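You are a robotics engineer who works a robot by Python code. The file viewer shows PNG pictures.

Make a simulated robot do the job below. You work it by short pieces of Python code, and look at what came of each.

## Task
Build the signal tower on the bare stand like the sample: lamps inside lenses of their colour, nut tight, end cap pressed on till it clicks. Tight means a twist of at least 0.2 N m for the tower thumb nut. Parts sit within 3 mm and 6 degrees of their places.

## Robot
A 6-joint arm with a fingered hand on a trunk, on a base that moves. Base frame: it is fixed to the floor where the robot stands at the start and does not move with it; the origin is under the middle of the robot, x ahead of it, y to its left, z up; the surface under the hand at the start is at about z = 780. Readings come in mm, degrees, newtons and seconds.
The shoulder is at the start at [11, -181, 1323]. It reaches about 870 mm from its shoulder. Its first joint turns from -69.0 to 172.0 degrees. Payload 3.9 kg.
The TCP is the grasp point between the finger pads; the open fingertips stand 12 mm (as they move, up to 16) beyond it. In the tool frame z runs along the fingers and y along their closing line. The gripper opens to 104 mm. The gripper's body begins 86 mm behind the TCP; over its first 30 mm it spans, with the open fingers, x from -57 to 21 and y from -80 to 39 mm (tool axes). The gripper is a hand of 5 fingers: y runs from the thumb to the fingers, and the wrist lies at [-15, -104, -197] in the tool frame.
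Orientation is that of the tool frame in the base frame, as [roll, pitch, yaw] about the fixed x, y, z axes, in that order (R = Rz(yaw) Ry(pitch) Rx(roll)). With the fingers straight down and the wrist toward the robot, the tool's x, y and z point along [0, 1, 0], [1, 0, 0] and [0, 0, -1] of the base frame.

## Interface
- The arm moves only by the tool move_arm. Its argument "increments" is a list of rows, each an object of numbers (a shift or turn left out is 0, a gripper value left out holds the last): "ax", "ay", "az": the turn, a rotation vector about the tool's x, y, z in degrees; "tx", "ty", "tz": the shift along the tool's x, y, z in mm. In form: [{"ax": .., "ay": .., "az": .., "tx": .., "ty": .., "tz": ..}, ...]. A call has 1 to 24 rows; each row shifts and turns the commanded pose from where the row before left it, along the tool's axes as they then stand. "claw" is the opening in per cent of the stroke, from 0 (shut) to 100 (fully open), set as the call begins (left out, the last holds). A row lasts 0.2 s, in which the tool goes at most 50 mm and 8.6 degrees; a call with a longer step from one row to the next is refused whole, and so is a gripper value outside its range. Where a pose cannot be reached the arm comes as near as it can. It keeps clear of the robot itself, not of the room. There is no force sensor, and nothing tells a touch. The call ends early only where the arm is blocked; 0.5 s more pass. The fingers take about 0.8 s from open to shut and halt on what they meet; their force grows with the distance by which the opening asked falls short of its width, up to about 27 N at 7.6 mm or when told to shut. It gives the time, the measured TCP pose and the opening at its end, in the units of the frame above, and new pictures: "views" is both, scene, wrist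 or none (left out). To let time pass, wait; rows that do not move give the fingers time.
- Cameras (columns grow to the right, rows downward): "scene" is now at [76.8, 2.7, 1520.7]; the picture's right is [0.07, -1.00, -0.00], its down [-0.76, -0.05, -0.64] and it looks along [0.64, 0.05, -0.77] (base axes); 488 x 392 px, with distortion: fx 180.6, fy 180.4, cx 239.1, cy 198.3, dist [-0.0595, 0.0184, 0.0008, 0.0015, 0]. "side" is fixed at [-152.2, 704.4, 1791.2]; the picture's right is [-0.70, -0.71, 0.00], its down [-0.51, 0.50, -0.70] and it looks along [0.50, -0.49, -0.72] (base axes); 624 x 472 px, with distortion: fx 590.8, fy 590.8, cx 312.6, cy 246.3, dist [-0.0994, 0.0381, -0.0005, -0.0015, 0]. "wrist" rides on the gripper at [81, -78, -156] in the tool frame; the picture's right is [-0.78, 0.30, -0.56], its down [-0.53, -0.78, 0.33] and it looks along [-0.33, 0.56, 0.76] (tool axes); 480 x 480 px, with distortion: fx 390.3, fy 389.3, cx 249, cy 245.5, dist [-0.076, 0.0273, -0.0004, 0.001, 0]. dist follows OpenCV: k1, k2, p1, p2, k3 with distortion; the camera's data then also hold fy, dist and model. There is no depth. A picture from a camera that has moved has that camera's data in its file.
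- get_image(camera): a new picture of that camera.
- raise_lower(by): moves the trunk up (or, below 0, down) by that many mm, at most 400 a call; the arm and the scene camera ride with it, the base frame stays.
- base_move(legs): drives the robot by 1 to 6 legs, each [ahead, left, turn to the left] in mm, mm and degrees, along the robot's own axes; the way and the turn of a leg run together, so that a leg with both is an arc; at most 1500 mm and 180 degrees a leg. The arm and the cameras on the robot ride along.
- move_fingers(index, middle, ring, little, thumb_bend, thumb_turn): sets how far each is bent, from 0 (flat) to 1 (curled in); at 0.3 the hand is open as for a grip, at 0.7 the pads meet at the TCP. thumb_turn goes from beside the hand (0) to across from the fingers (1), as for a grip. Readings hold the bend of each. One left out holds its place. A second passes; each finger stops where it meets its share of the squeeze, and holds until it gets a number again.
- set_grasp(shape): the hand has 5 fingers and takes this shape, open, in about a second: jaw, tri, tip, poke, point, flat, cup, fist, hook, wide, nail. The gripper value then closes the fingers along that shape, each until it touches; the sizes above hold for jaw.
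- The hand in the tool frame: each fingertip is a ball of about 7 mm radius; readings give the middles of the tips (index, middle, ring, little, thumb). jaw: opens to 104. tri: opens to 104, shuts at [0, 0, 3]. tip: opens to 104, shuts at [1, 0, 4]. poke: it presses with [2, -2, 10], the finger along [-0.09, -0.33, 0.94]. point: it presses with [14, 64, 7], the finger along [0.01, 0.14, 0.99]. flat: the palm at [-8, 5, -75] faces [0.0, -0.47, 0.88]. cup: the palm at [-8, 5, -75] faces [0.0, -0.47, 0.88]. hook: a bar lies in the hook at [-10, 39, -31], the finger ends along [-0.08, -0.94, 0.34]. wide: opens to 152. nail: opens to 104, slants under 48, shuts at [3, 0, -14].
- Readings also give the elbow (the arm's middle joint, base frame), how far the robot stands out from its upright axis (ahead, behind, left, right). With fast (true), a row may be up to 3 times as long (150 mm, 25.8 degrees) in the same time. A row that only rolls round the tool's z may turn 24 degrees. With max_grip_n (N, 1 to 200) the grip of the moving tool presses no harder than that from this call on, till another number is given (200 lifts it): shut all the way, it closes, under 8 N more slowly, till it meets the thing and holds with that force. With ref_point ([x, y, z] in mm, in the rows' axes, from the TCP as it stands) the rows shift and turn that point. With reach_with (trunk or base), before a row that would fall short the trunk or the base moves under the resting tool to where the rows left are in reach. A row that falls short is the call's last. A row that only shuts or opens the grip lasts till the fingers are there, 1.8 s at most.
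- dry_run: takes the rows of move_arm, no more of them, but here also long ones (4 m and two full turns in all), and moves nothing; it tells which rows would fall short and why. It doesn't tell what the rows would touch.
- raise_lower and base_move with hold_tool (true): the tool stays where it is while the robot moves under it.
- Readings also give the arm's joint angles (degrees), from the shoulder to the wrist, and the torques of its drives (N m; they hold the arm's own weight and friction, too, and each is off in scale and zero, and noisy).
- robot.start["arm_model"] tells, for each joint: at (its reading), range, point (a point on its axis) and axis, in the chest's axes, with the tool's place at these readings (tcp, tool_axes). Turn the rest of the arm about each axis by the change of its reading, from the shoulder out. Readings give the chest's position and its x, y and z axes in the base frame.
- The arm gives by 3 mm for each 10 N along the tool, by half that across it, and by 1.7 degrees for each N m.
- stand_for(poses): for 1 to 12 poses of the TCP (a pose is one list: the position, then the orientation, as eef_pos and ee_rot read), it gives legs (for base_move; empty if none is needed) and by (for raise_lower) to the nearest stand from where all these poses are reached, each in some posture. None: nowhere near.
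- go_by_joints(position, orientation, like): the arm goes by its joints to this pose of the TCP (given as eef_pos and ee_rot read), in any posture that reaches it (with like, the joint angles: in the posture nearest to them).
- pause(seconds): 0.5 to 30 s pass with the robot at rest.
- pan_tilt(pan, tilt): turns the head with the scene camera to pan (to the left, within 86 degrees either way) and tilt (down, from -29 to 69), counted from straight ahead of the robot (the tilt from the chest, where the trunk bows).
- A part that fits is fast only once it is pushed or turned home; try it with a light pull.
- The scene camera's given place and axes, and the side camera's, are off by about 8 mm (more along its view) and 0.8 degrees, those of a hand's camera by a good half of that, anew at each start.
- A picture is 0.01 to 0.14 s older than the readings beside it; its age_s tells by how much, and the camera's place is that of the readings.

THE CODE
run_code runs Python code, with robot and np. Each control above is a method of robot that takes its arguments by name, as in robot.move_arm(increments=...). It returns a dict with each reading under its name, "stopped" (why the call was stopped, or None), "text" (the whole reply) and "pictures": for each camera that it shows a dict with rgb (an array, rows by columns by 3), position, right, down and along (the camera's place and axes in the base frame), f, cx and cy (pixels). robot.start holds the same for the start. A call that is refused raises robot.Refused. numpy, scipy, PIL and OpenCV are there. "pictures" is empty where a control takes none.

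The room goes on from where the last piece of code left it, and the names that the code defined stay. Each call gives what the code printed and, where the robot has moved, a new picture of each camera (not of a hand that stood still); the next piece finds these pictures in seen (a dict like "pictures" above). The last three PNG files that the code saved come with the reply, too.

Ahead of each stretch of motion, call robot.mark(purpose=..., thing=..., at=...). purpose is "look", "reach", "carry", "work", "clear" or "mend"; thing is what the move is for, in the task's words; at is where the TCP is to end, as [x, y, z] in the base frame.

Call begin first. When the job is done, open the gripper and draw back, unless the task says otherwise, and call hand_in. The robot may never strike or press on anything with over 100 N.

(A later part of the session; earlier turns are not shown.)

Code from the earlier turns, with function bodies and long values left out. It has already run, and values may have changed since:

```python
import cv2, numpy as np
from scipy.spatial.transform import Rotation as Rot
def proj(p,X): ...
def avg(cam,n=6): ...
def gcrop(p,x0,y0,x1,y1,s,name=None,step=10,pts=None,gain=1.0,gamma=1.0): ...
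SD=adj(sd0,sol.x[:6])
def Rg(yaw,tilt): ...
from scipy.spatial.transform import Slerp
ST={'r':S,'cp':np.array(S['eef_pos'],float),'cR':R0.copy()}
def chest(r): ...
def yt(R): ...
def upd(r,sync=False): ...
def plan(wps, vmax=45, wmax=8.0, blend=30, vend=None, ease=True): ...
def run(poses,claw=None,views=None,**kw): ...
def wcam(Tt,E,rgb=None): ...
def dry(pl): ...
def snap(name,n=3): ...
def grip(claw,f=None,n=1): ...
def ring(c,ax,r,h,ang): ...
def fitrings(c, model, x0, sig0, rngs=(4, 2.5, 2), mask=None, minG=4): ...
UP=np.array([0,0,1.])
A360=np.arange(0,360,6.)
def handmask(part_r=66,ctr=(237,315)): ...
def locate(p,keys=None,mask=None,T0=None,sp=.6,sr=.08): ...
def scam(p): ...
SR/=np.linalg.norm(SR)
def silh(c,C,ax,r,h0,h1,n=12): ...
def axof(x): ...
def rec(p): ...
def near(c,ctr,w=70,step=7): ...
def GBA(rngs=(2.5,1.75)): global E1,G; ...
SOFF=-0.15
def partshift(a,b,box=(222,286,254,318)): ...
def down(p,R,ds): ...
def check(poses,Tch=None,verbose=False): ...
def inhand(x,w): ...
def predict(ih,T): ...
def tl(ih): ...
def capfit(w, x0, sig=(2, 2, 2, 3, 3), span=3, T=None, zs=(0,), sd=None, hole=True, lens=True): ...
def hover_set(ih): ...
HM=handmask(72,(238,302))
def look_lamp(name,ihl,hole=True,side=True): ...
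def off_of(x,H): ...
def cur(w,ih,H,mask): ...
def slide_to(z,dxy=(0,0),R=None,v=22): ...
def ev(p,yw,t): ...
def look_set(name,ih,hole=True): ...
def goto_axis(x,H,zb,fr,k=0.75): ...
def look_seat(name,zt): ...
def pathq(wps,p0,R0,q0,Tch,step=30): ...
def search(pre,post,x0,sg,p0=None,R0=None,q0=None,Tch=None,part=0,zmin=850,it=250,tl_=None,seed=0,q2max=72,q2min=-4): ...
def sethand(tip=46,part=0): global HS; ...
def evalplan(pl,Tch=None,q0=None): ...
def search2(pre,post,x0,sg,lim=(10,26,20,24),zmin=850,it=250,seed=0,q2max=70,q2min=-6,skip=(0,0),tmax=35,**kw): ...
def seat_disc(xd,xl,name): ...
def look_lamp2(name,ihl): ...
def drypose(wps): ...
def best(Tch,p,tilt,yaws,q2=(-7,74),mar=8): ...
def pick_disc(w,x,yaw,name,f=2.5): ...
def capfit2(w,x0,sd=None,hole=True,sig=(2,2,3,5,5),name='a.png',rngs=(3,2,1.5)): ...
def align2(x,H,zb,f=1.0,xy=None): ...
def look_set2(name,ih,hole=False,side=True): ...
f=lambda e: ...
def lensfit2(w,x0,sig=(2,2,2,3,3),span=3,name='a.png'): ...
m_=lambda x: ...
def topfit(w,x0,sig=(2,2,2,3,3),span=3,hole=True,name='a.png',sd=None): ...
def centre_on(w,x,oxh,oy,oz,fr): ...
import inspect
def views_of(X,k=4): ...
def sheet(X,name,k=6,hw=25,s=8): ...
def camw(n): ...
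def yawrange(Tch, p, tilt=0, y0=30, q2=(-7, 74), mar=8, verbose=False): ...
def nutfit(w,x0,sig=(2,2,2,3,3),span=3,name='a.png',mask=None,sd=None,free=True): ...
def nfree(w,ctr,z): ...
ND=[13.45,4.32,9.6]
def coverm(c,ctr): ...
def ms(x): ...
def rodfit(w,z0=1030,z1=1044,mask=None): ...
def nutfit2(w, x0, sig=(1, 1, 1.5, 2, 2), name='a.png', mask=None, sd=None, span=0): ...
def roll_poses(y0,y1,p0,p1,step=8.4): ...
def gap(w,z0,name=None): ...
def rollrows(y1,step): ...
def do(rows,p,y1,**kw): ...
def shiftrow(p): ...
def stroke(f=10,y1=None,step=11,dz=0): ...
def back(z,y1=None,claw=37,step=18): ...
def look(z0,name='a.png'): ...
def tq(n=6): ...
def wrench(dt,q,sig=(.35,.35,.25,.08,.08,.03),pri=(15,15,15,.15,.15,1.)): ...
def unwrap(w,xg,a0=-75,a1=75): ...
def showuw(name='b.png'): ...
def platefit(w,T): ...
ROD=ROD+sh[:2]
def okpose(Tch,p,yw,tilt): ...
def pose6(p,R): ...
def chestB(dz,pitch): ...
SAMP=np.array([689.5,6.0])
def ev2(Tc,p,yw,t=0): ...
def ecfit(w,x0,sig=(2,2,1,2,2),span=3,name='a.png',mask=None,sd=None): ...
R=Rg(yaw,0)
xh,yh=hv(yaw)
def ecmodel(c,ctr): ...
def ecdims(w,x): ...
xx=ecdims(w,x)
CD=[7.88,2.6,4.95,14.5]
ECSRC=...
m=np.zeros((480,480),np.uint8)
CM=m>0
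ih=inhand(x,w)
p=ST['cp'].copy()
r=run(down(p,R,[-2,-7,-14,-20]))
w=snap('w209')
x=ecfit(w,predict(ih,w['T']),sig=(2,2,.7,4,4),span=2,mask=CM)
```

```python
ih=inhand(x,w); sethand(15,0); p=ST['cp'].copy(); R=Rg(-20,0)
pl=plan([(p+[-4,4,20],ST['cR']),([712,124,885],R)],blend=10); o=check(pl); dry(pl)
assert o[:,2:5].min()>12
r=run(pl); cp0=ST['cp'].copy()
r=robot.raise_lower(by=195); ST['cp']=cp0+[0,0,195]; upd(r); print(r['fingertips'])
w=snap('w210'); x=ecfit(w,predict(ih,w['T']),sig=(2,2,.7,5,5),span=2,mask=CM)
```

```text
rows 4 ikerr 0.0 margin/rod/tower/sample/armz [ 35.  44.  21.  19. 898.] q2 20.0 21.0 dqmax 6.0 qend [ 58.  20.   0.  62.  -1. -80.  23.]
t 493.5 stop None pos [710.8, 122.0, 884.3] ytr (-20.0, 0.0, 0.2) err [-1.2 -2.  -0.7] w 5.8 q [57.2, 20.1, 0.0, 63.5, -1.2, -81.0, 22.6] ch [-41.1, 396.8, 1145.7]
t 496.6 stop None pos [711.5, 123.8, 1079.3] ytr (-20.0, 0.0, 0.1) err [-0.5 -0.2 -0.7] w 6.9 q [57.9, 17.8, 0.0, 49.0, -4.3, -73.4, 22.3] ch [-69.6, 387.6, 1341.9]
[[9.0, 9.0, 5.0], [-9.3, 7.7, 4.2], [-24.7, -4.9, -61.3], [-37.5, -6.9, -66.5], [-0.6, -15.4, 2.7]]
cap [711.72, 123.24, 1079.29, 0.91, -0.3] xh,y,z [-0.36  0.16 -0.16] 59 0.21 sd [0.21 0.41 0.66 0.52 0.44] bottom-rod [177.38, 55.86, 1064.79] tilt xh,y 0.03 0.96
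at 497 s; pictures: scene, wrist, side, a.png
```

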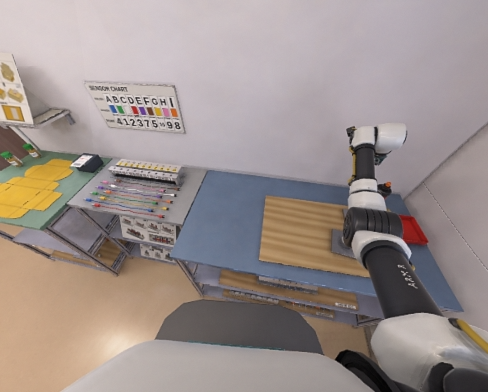

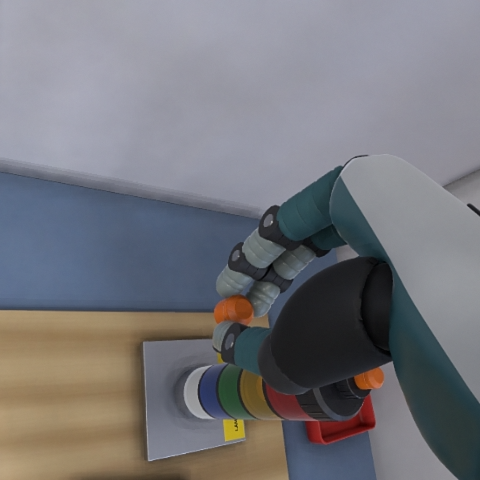

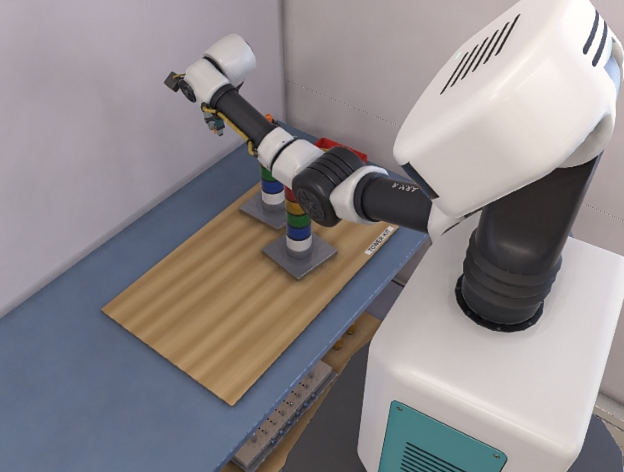

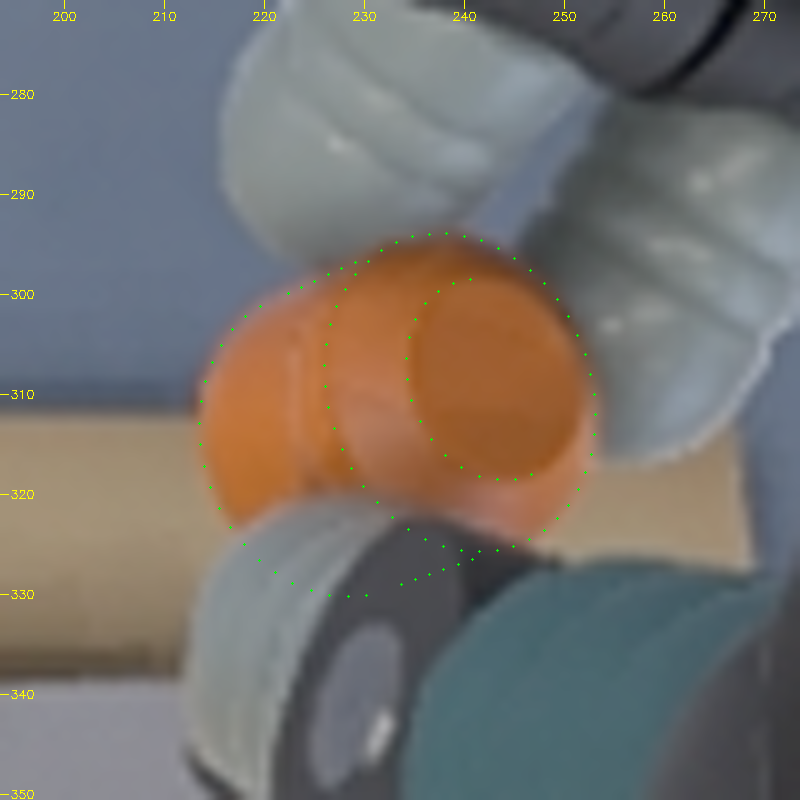

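```python
ih=inhand(x,w); R=Rg(36,0); Tch=chest(ST['r'])
pl=plan([([610,110,1092],Rg(8,0)),(np.r_[ROD,1088]+[4,3,0],Rg(34,0)),(np.r_[ROD,1075]+[-.2,.6,0],R,25)],blend=20); o=check(pl); print(o.round()[:,2:5].T); dry(pl)
assert o[:,1].min()>5 and o[:,2].min()>6 and o[:,4].min()>20
r=run(pl); print(r['fingertips'])
w=snap('w211'); sd=avg('side',8); locate(w,mask=HM); rec(w); x=ecfit(w,predict(ih,w['TL']),sig=(2,2,.7,5,5),span=2,mask=CM,sd=sd)
gcrop(w,150,250,290,390,6,name='b.png',gamma=.6);
```

```text
rows 9 ikerr 0.0 margin/rod/tower/sample/armz [  28.   11.   18.   58. 1070.] q2 18.0 61.0 dqmax 12.0 qend [ 15.  61.   0.  99.  72. -72. -13.]
[[145. 124. 102.  78.  56.  36.  22.  18.  11.]
 [130. 108.  84.  63.  46.  35.  33.  28.  18.]
 [ 59.  58.  61.  67.  73.  77.  84.  91.  89.]]
t 499.0 stop None pos [532.5, 67.2, 1076.1] ytr (35.9, -0.2, -0.4) err [-1.4 -0.9  1.1] w 6.9 q [14.5, 61.7, 0.0, 100.0, 71.5, -73.0, -11.9] ch [-71.2, 386.5, 1342.2]
[[9.0, 9.0, 5.0], [-9.3, 7.7, 4.2], [-24.5, -5.8, -62.4], [-36.7, -7.2, -68.7], [-0.6, -15.4, 2.7]]
locate [-0.98 -0.03  0.25 -0.16  0.07 -0.18] n 120 med 0.06 sd [0.37 0.27 0.26] -> [ 532.85   67.52 1076.61]
bias [ 533.9   68.1 1075. ] [-1.07 -0.54  1.61] rot [-0.16  0.04  0.11] [9.22, 14.38, -0.74, 2.84, -0.61, 0.65, 0.01]
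cap [534.48, 67.29, 1075.49, 3.17, 1.14] xh,y,z [-1.15  1.19 -1.13] 66 0.22 sd [0.5  0.08 0.73 0.46 0.49] bottom-rod [-0.43, -0.46, 1061.01] tilt xh,y -0.95 3.23
at 499 s; pictures: scene, wrist, side, a.png, b.png
```

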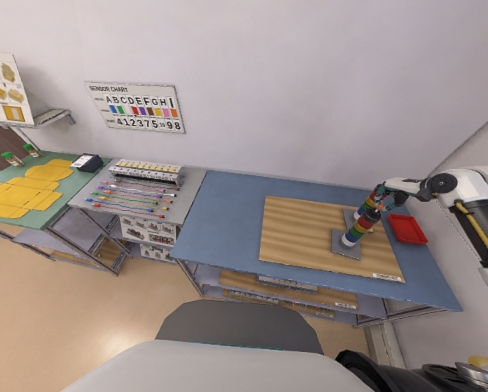

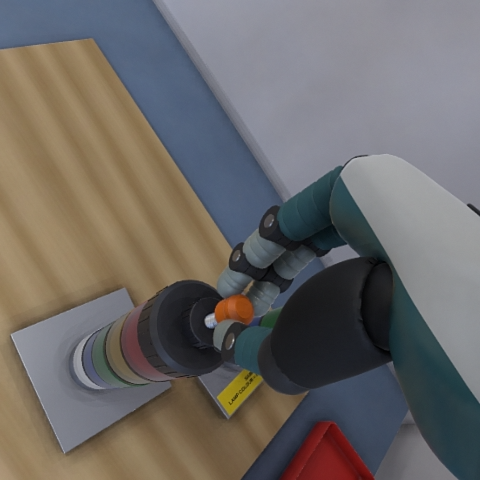

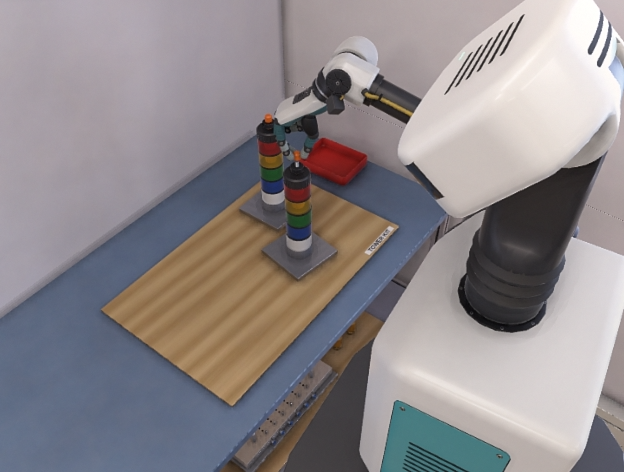

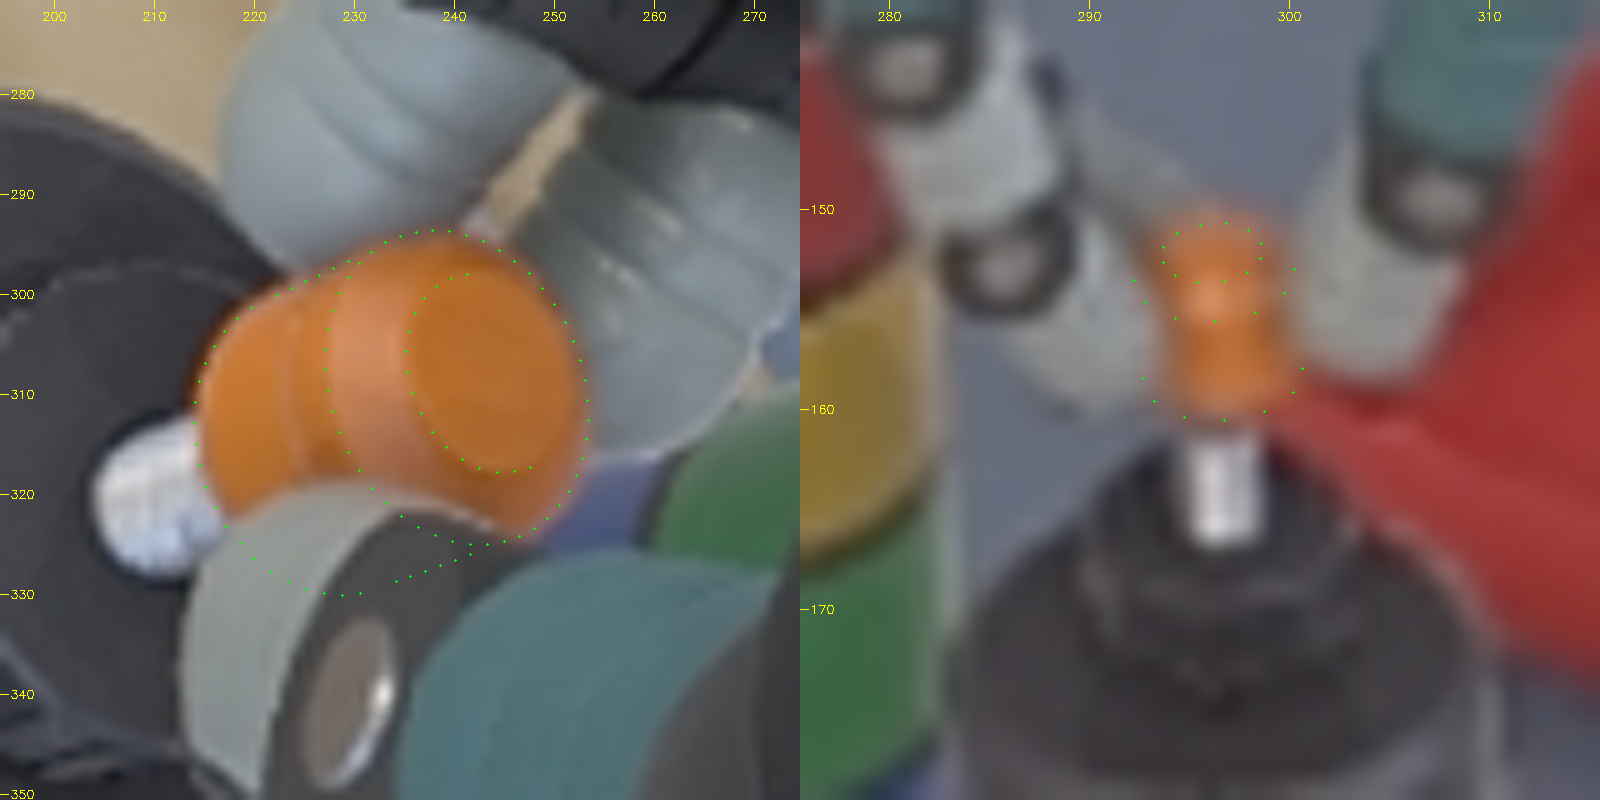

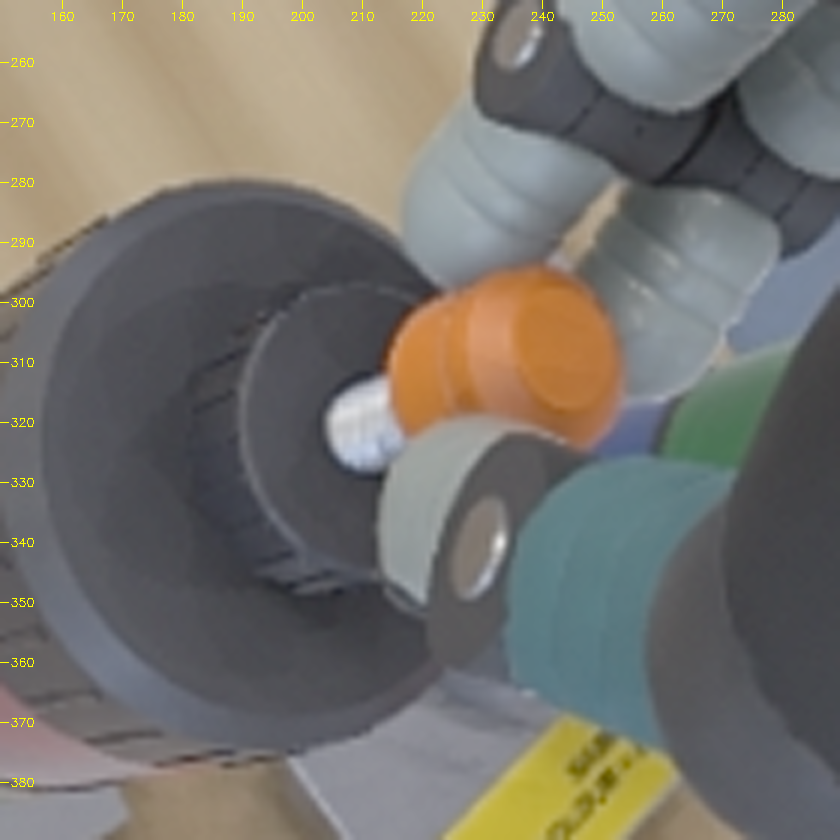

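```python
def orange(rgb):
    f=rgb.astype(np.float32); return f[...,0]-f[...,2]
def sideblob(sd,box):
    x0,y0,x1,y1=box; f=sd['rgb'][y0:y1,x0:x1].astype(np.float32); o=np.clip((f[...,1]-f[...,2]-6)/45,0,1)*np.clip((f[...,0]-f[...,1]-10)/40,0,1)
    yy,xx=np.mgrid[y0:y1,x0:x1]; return np.array([(o*xx).sum()/o.sum(),(o*yy).sum()/o.sum(),o.sum()]),o
def capcen(cs,C,ax):
    P=proj(cs,np.vstack([ring(C,ax,CD[0],-CD[3],A360),ring(C,ax,CD[0],-CD[1],A360),ring(C,ax,CD[2],0,A360)])); h=cv2.convexHull(P.astype(np.float32)); M=cv2.moments(h); return np.array([M['m10']/M['m00'],M['m01']/M['m00'],M['m00']])
cs=scam(sd); b,o=sideblob(sd,(288,145,305,164)); print('blob',b.round(2),'pred',capcen(cs,x[:3]-.55*np.array(SD['down'])+SOFF*SR,axof(x)).round(2))
bs,_=sideblob(sd,(260,109,276,126)); print('sample blob',bs.round(2),[ (z,capcen(cs,np.r_[SAMP,z]-.55*np.array(SD['down'])+SOFF*SR,UP).round(2)) for z in (1059.5,)])
g=sd['rgb'][162:166,290:304].astype(float).mean((0,2)); g=np.clip(g-np.median(g[[0,1,2,-3,-2,-1]])-10,0,None); print('rod u',(g*np.arange(290,304)).sum()/g.sum(),proj(cs,np.r_[ROD,1048]+SOFF*SR))
def nutpos(w,z=1043.4):
    c=wcam(w['TL'],E1,w['rgb']); ctr=np.r_[ROD,z]; An=near(c,ctr,100,5); Ar=near(c,ctr,80,10); Ac=near(c,ctr,100,5)
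    def m(x): return [ring(np.r_[x[:2],z],UP,ND[0]-.1,0,An),ring(np.r_[x[:2],z],UP,4.0,0,Ar)]
    mk=CM|handmask(20,(236,310)); mk[270:296,205:260]=False
    x,i=fitrings(c,m,ROD,[1,1],mask=CM); print('nut/rod at',x.round(2),'ROD',ROD.round(2),i['n'],round(i['med'],2)); return x
xr=nutpos(w)
for z in (-1,0,1):
    x0=x.copy(); d=x[:3]-wcam(w['TL'],E1,None)['position']; x0[:3]+=d/d[2]*(w['TL'][2,3]+z-x[2])
    xz=ecfit(w,x0,sig=(2,2,.02,5,5),span=0,mask=CM,name='b.png'); print('   side pred',capcen(cs,xz[:3]-.55*np.array(SD['down'])+SOFF*SR,axof(xz)).round(2))
```

```text
blob [296.76 155.51  36.24] pred [296.43 155.67  69.82]
sample blob [267.97 118.09  39.21] [(1059.5, array([267.6 , 118.63,  57.53]))]
rod u 296.4545317675399 [[296.49054938 163.67586508]]
nut/rod at [534.02  66.95] ROD [534.11  67.46] 45 0.15
cap [534.4, 67.3, 1075.61, 3.23, 1.19] xh,y,z [-1.09  1.12 -1.  ] 66 0.23 sd [0.05 0.05 0.02 0.45 0.45] bottom-rod [-0.53, -0.46, 1061.14] tilt xh,y -0.94 3.31
   side pred [296.47 155.64  69.83]
cap [533.72, 67.38, 1076.61, 3.28, 1.42] xh,y,z [-0.62  0.62 -0.  ] 66 0.24 sd [0.05 0.06 0.02 0.45 0.46] bottom-rod [-1.22, -0.43, 1062.14] tilt xh,y -0.79 3.49
   side pred [296.68 155.39  69.97]
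cap [533.03, 67.49, 1077.61, 3.52, 1.74] xh,y,z [-0.13  0.13  1.  ] 64 0.27 sd [0.05 0.06 0.02 0.49 0.48] bottom-rod [-1.97, -0.41, 1063.15] tilt xh,y -0.67 3.87
   side pred [296.9  155.15  70.1 ]
at 499 s; pictures: b.png
```

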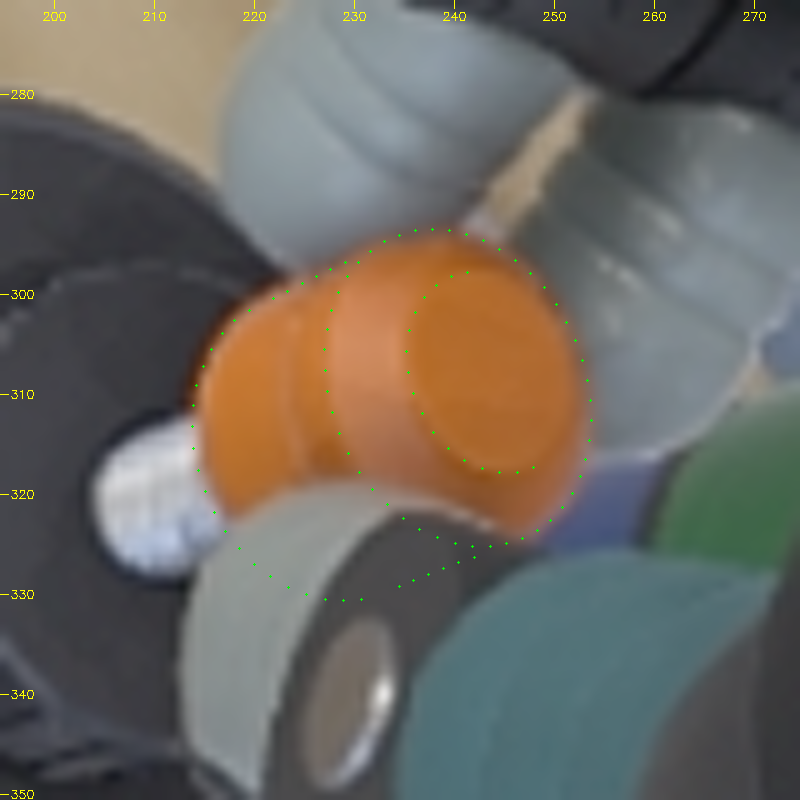

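```python
def ecfix(w,x,z,sd=None,name='a.png'):
    x0=x.copy(); d=x[:3]-wcam(w['TL'],E1,None)['position']; x0[:3]+=d/d[2]*(w['TL'][2,3]+z-x[2])
    return ecfit(w,x0,sig=(2,2,.05,5,5),span=0,mask=CM,name=name,sd=sd)
x=ecfix(w,x,0.2); ih=inhand(x,w); RT=np.array([534.05,67.0])
p,Rn=align2(x,14.5,1057.2,f=0.85,xy=RT); print(p,yt(Rn))
p0=ST['cp'].copy(); Rm=Slerp([0,1],Rot.from_matrix([ST['cR'],Rn]))([.6,1,1]).as_matrix()
r=run([(np.r_[p0[:2]+f*(p[:2]-p0[:2]),p0[2]+g*(p[2]-p0[2])],Rk) for f,g,Rk in zip((.6,1,1),(.25,.7,1),Rm)]); print(r['fingertips'])
def caplook(n,z=0.2):
    w=snap(n); sd=avg('side',8); locate(w,mask=HM); rec(w); x=ecfit(w,predict(ih,w['TL']),sig=(2,2,.7,5,5),span=1.5,mask=CM); x=ecfix(w,x,z,sd=sd); xr=nutpos(w)
    b,o=sideblob(sd,(288,145,305,170)); print('blob',b.round(2),'pred',capcen(scam(sd),x[:3]-.55*np.array(SD['down'])+SOFF*SR,axof(x)).round(2),'mouth-rod',((x[:3]-14.5*axof(x))[:2]-xr).round(2)); return w,sd,x,xr
w,sd,x,xr=caplook('w212')
```

```text
cap [533.59, 67.4, 1076.81, 3.3, 1.47] xh,y,z [-0.53  0.53  0.19] 66 0.24 sd [0.06 0.06 0.05 0.45 0.46] bottom-rod [-1.36, -0.43, 1062.34] tilt xh,y -0.76 3.52
[ 534.58776767   67.75386705 1069.92405874] (36.02, -0.64, 3.0)
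t 500.5 stop None pos [535.2, 69.1, 1071.8] ytr (35.92, -0.4, 2.7) err [0.6 1.3 1.9] w 6.9 q [10.8, 64.2, 0.0, 100.5, 73.8, -66.0, -12.3] ch [-71.5, 386.2, 1342.1]
[[9.0, 9.0, 5.0], [-9.3, 7.7, 4.2], [-24.5, -5.8, -62.4], [-36.7, -7.2, -68.7], [-0.6, -15.4, 2.7]]
locate [-0.63 -0.15  0.29 -0.13  0.07 -0.16] n 119 med 0.07 sd [0.36 0.27 0.24] -> [ 535.75   67.23 1071.49]
bias [ 534.6   67.8 1069.9] [ 1.16 -0.52  1.57] rot [0.19 0.23 0.07] [9.42, 14.44, -0.93, 2.89, -0.73, 0.64, -0.04]
cap [537.38, 67.09, 1070.5, 0.9, 0.01] xh,y,z [-1.08  1.24 -0.99] 67 0.23 sd [0.47 0.07 0.62 0.46 0.43] bottom-rod [3.05, -0.37, 1056.0] tilt xh,y -0.52 0.74
cap [536.52, 67.2, 1071.68, 1.02, 0.32] xh,y,z [-0.48  0.6   0.19] 65 0.23 sd [0.07 0.05 0.05 0.47 0.4 ] bottom-rod [2.15, -0.34, 1057.18] tilt xh,y -0.34 1.01
nut/rod at [534.12  66.9 ] ROD [534.11  67.46] 41 0.2
blob [295.85 157.12  40.09] pred [295.64 156.72  69.45] mouth-rod [2.14 0.22]
at 500 s; pictures: scene, wrist, side, a.png
```

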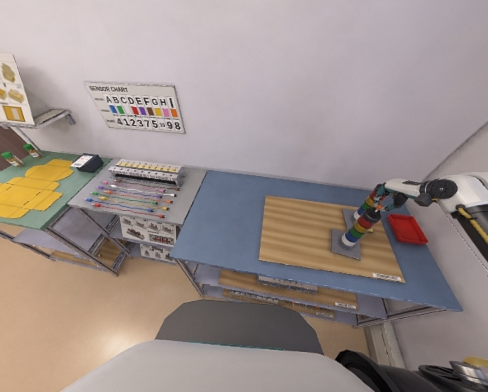

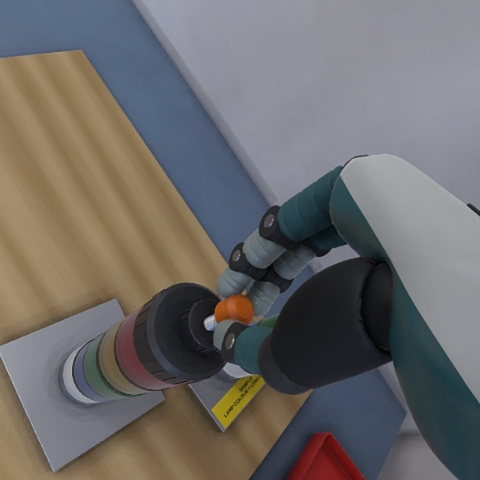

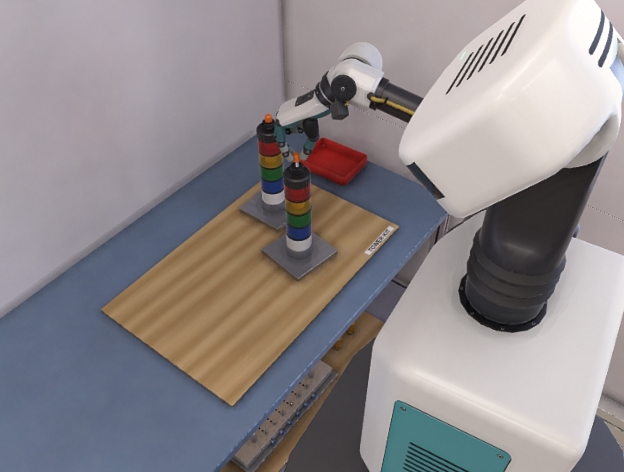

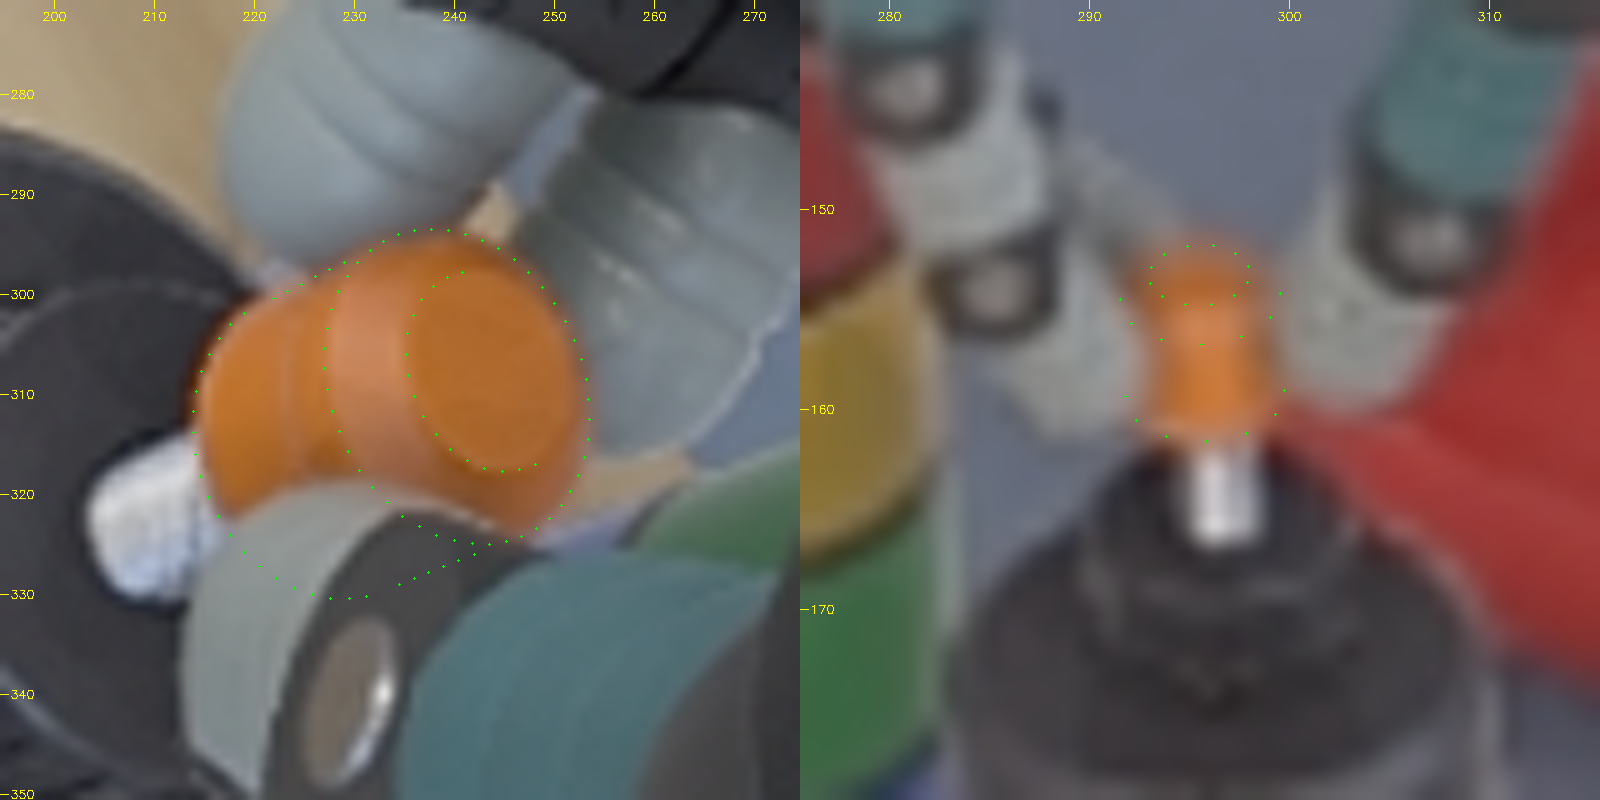

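```python
ih=inhand(x,w)
p=ST['cp']+[-1.4,-0.15,-0.7]
r=run([(p,ST['cR'])])
w,sd,x,xr=caplook('w213')
```

```text
t 501.1 stop None pos [532.5, 67.8, 1071.6] ytr (35.92, -0.5, 2.6) err [-0.7  0.2  2.4] w 6.9 q [10.0, 64.8, 0.0, 100.8, 74.1, -65.4, -12.0] ch [-71.7, 386.1, 1342.2]
locate [-1.13 -0.01  1.22 -0.16  0.09 -0.16] n 121 med 0.06 sd [0.42 0.29 0.26] -> [ 533.66   67.08 1070.63]
bias [ 533.2   67.6 1069.2] [ 0.47 -0.52  1.41] rot [0.09 0.26 0.07] [9.11, 13.68, 0.37, 2.45, -0.51, 0.61, -0.04]
cap [535.69, 66.91, 1069.16, 0.63, -0.33] xh,y,z [-1.33  1.54 -1.47] 65 0.24 sd [0.51 0.07 0.67 0.49 0.47] bottom-rod [1.42, -0.46, 1054.66] tilt xh,y -0.64 0.32
cap [534.44, 67.04, 1070.82, 1.04, 0.19] xh,y,z [-0.49  0.61  0.19] 64 0.23 sd [0.07 0.05 0.05 0.49 0.42] bottom-rod [0.07, -0.46, 1056.32] tilt xh,y -0.46 0.95
nut/rod at [534.05  67.05] ROD [534.11  67.46] 40 0.12
blob [296.49 157.97  36.37] pred [296.43 157.5   69.48] mouth-rod [ 0.13 -0.05]
at 501 s; pictures: scene, wrist, side, a.png
```

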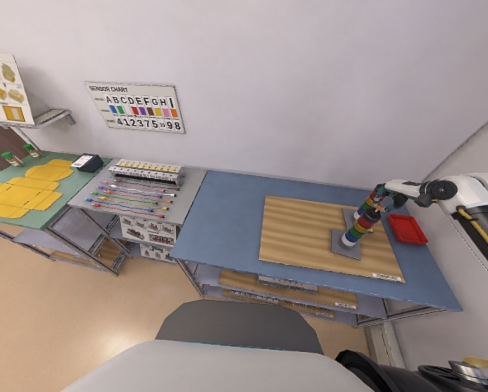

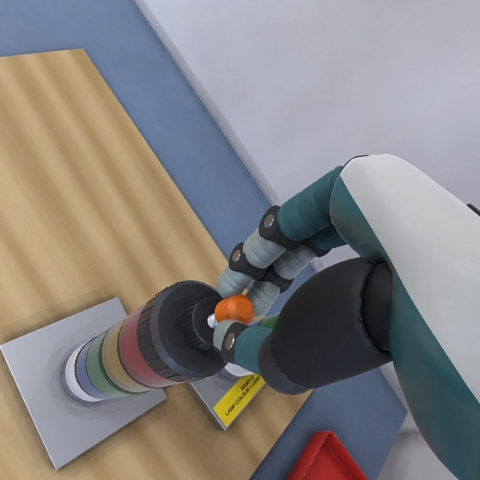

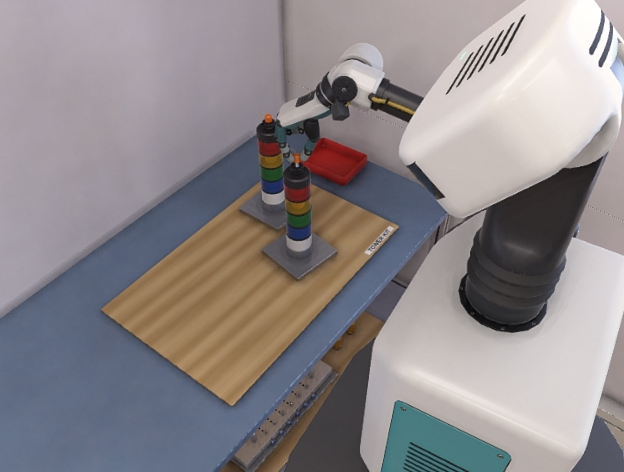

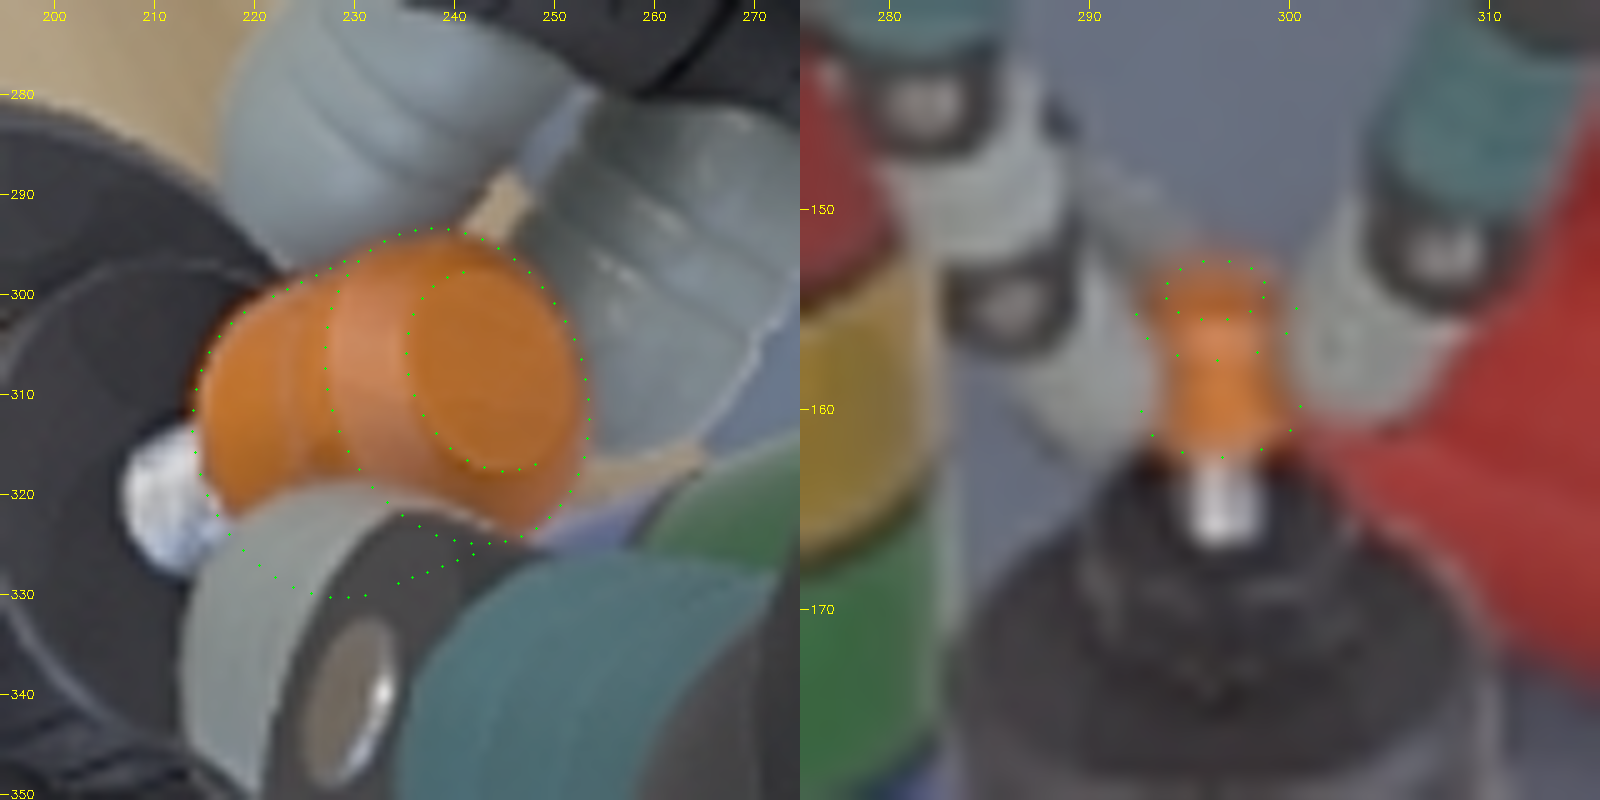

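```python
ih=inhand(x,w); wprev=w
p=ST['cp']+[0,0,-5.2]
r=run(down(p,ST['cR'],[-3.8,-1.8,0])); print(r['fingertips'])
w,sd,x,xr=caplook('w214'); partshift(wprev,w,box=(214,294,254,320));
```

```text
t 502.0 stop None pos [532.8, 67.5, 1065.9] ytr (35.92, -0.5, 2.7) err [-0.4 -0.1  1.9] w 6.9 q [9.2, 64.9, 0.0, 100.8, 74.1, -64.5, -12.1] ch [-71.4, 386.3, 1342.2]
[[9.0, 9.0, 5.0], [-9.3, 7.7, 4.2], [-24.5, -5.8, -62.4], [-36.7, -7.2, -68.7], [-0.6, -15.4, 2.7]]
locate [-1.21 -0.47  0.02 -0.17  0.11 -0.14] n 121 med 0.05 sd [0.44 0.3  0.24] -> [ 533.45   66.53 1066.06]
bias [ 533.2   67.6 1064. ] [ 0.26 -1.07  2.03] rot [0.2  0.24 0.07] [8.05, 15.52, -0.09, 3.71, -0.59, 0.59, 0.03]
cap [535.35, 66.43, 1064.77, -0.5, -0.35] xh,y,z [-1.2   1.48 -1.29] 65 0.22 sd [0.45 0.07 0.59 0.47 0.45] bottom-rod [1.37, -0.94, 1050.27] tilt xh,y 0.01 -0.61
cap [534.24, 66.55, 1066.24, -0.24, 0.04] xh,y,z [-0.45  0.64  0.19] 65 0.23 sd [0.07 0.05 0.05 0.5  0.42] bottom-rod [0.19, -0.92, 1051.74] tilt xh,y 0.18 -0.17
nut/rod at [534.17  66.88] ROD [534.11  67.46] 35 0.19
blob [296.77 159.38  35.57] pred [296.66 159.25  69.11] mouth-rod [ 0.12 -0.35]
shift px [ 0.17 -0.11] 0.98
at 502 s; pictures: scene, wrist, side, a.png
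```

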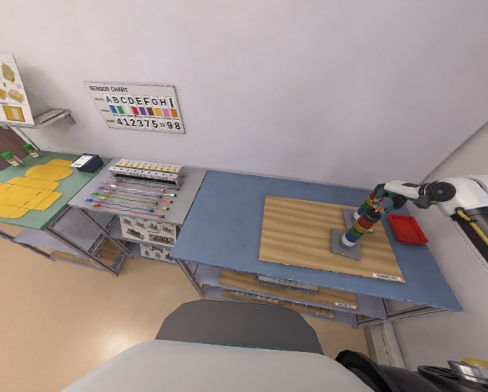

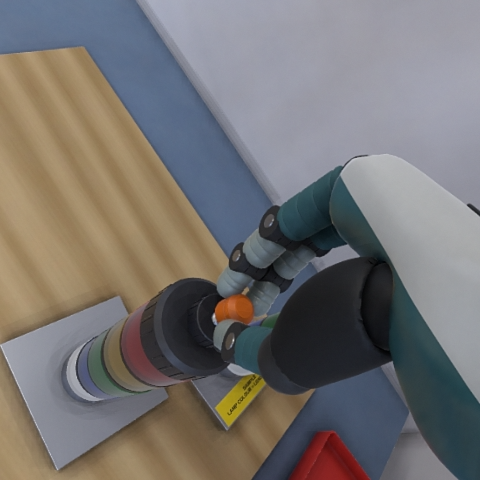

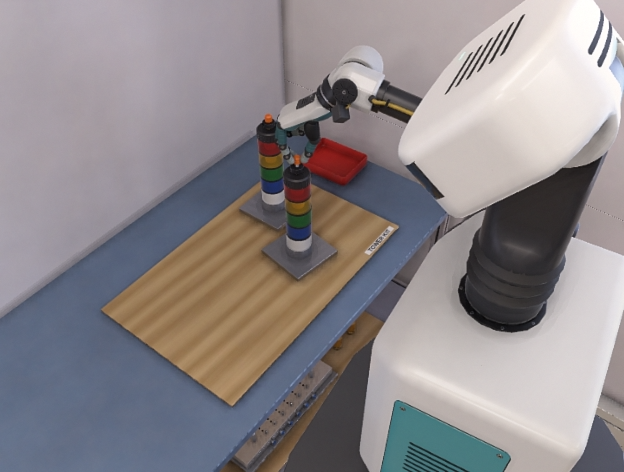

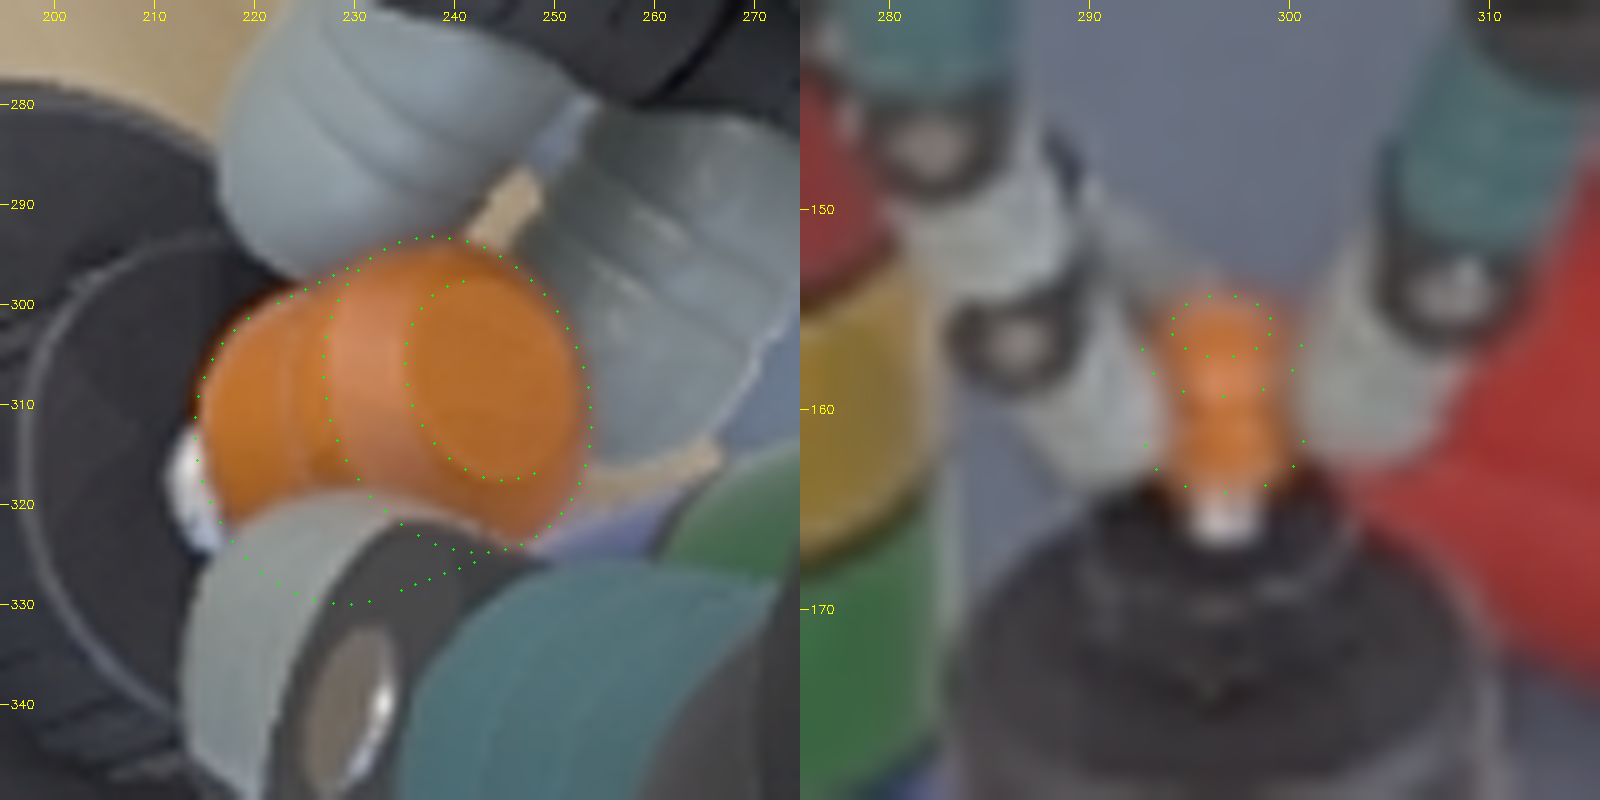

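```python
ih=inhand(x,w); wprev=w; tfree=tq(2)
robot.mark(purpose='work',thing='end cap',at=[534,67,1059])
p=ST['cp']+[0,0.25,-8]
r=run(down(p,ST['cR'],[-8,-6.5,-4.5,-2.2,0]),claw=0,max_grip_n=20); print(r['fingertips']); t1=tq(2); wrench(t1-tfree,r['joint angles'])
w,sd,x,xr=caplook('w215'); partshift(wprev,w,box=(214,294,254,320));
```

```text
tq [ 8.11 14.57 -0.29  2.87 -0.66  0.48  0.06] sd [0.   0.33 0.1  0.11 0.02 0.03 0.01]
t 504.7 stop None pos [533.0, 67.5, 1060.6] ytr (35.92, -0.5, 2.7) err [-0.2 -0.4  4.6] w 6.3 q [9.2, 63.9, 0.0, 100.2, 73.5, -64.4, -12.9] ch [-72.1, 387.7, 1341.2]
[[9.1, 8.0, 2.9], [-10.6, 6.1, 4.1], [-24.6, -4.3, -65.0], [-37.3, -5.7, -70.6], [0.1, -12.7, 3.1]]
tq [ 7.39 14.46 -0.38  2.14 -0.8   0.54 -0.02] sd [0.24 0.12 0.08 0.12 0.01 0.03 0.03]
wrench by hand (tool axes) [-1.52  0.79  2.22 -0.04  0.06 -0.06] sd [0.63 0.91 0.77 0.14 0.13 0.08] res [ 0.14 -0.24  0.08 -0.03 -0.02  0.  ]
locate [-1.31 -0.05  0.65 -0.1   0.25 -0.11] n 120 med 0.06 sd [0.41 0.27 0.24] -> [ 533.74   66.02 1059.48]
bias [ 533.2   67.9 1056. ] [ 0.55 -1.83  3.45] rot [0.23 0.3  0.06] [7.63, 14.33, -0.47, 2.03, -0.79, 0.51, -0.06]
cap [536.83, 64.72, 1058.96, -1.96, -7.26] xh,y,z [-2.87  1.73 -0.52] 49 0.23 sd [0.43 0.1  0.54 0.65 0.75] bottom-rod [3.21, -0.91, 1044.58] tilt xh,y -4.71 -5.83
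cap [536.32, 64.67, 1059.67, -1.17, -6.96] xh,y,z [-2.61  1.29  0.19] 47 0.19 sd [0.08 0.07 0.05 0.52 0.61] bottom-rod [2.51, -1.03, 1045.28] tilt xh,y -4.93 -5.03
nut/rod at [534.6   66.71] ROD [534.11  67.46] 23 0.2
blob [296.83 161.02  20.39] pred [296.27 161.16  68.07] mouth-rod [ 2.02 -0.28]
shift px [1.1  1.38] 0.48
at 506 s; pictures: scene, wrist, side, a.png
```

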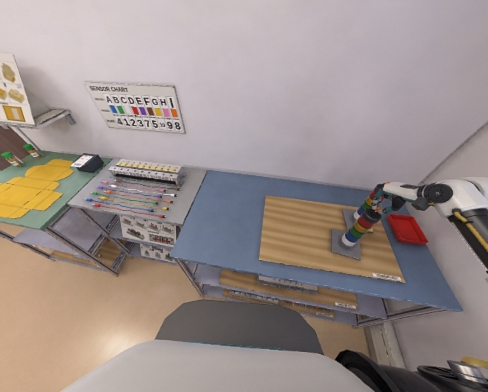

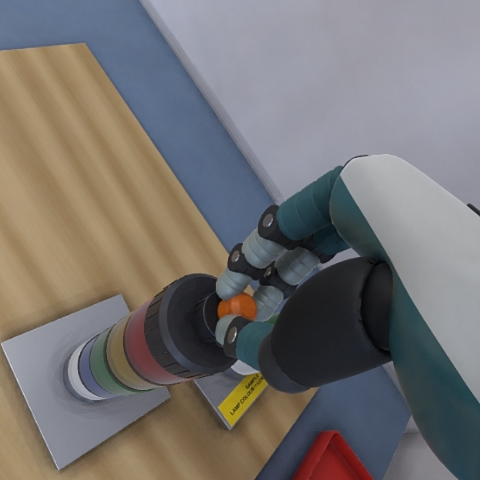

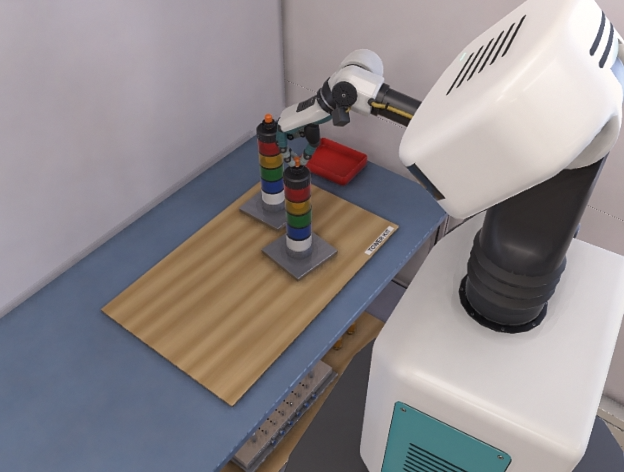

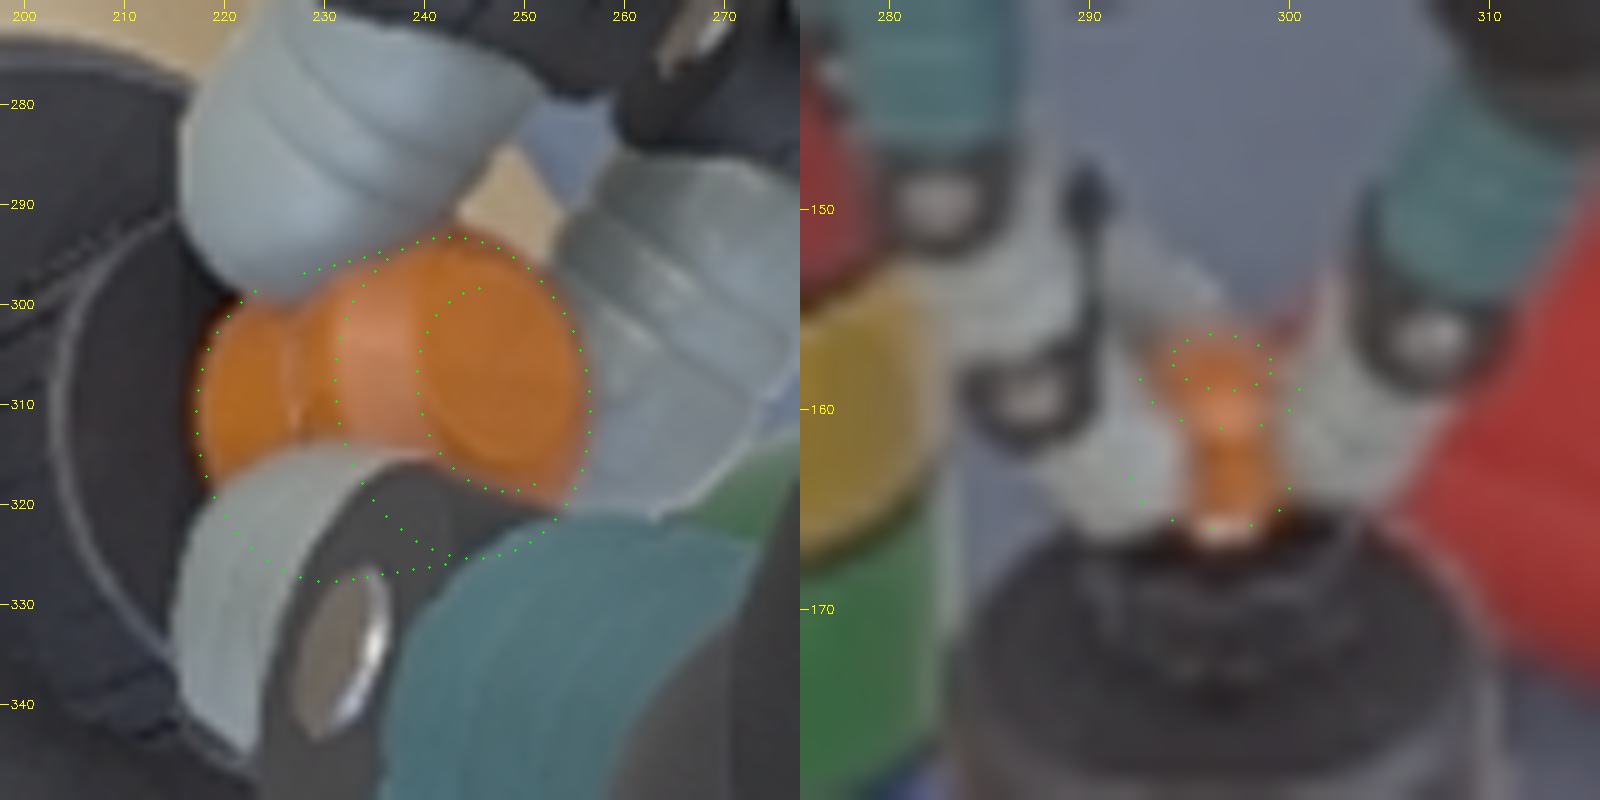

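```python
def capz(w,z0=1062,mask=None,name='a.png',xy=None,st=1.5):
    c=wcam(w['TL'],E1,w['rgb']); xy=RT if xy is None else xy; m=ecmodel(c,np.r_[xy,z0]); best_=None
    for dz in (-3,-1.5,0,1.5,3):
        x,i=fitrings(c,m,[*xy,z0+dz,0,0],[.15,.15,3,st,st],rngs=(2,1.5,1.5),mask=mask); sc=i['n']-60*i['med']
        if best_ is None or sc>best_[0]: best_=(sc,x,i)
    _,x,i=best_; print(w['name'],'cap',x.round(2),'bottom',round(x[2]-14.5,2),'in hand z',round(x[2]-w['TL'][2,3],2),i['n'],round(i['med'],2))
    u=proj(c,x[:3]-[0,0,7])[0].astype(int); gcrop(w,u[0]-40,u[1]-40,u[0]+40,u[1]+40,10,pts=i['fit'],gamma=.7,name=name); return x
m=np.zeros((480,480),np.uint8)
cv2.fillPoly(m,[np.array([[208,330],[218,317],[226,312],[238,312],[252,319],[275,320],[275,370],[208,370]],np.int32),np.array([[216,285],[240,285],[238,296],[228,302],[220,299]],np.int32)],1); CM2=m>0
capz(wprev,1066,CM); xc=capz(w,1062,CM2)
gcrop(sd,255,105,320,195,12,name='b.png',gamma=.7);
```

```text
w214 cap [ 5.35110e+02  6.64700e+01  1.06509e+03 -4.80000e-01 -1.90000e-01] bottom 1050.59 in hand z -0.97 65 0.18
w215 cap [ 5.36800e+02  6.59300e+01  1.05992e+03  1.61000e+00 -7.10000e-01] bottom 1045.42 in hand z 0.44 44 0.11
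at 506 s; pictures: a.png, b.png
```

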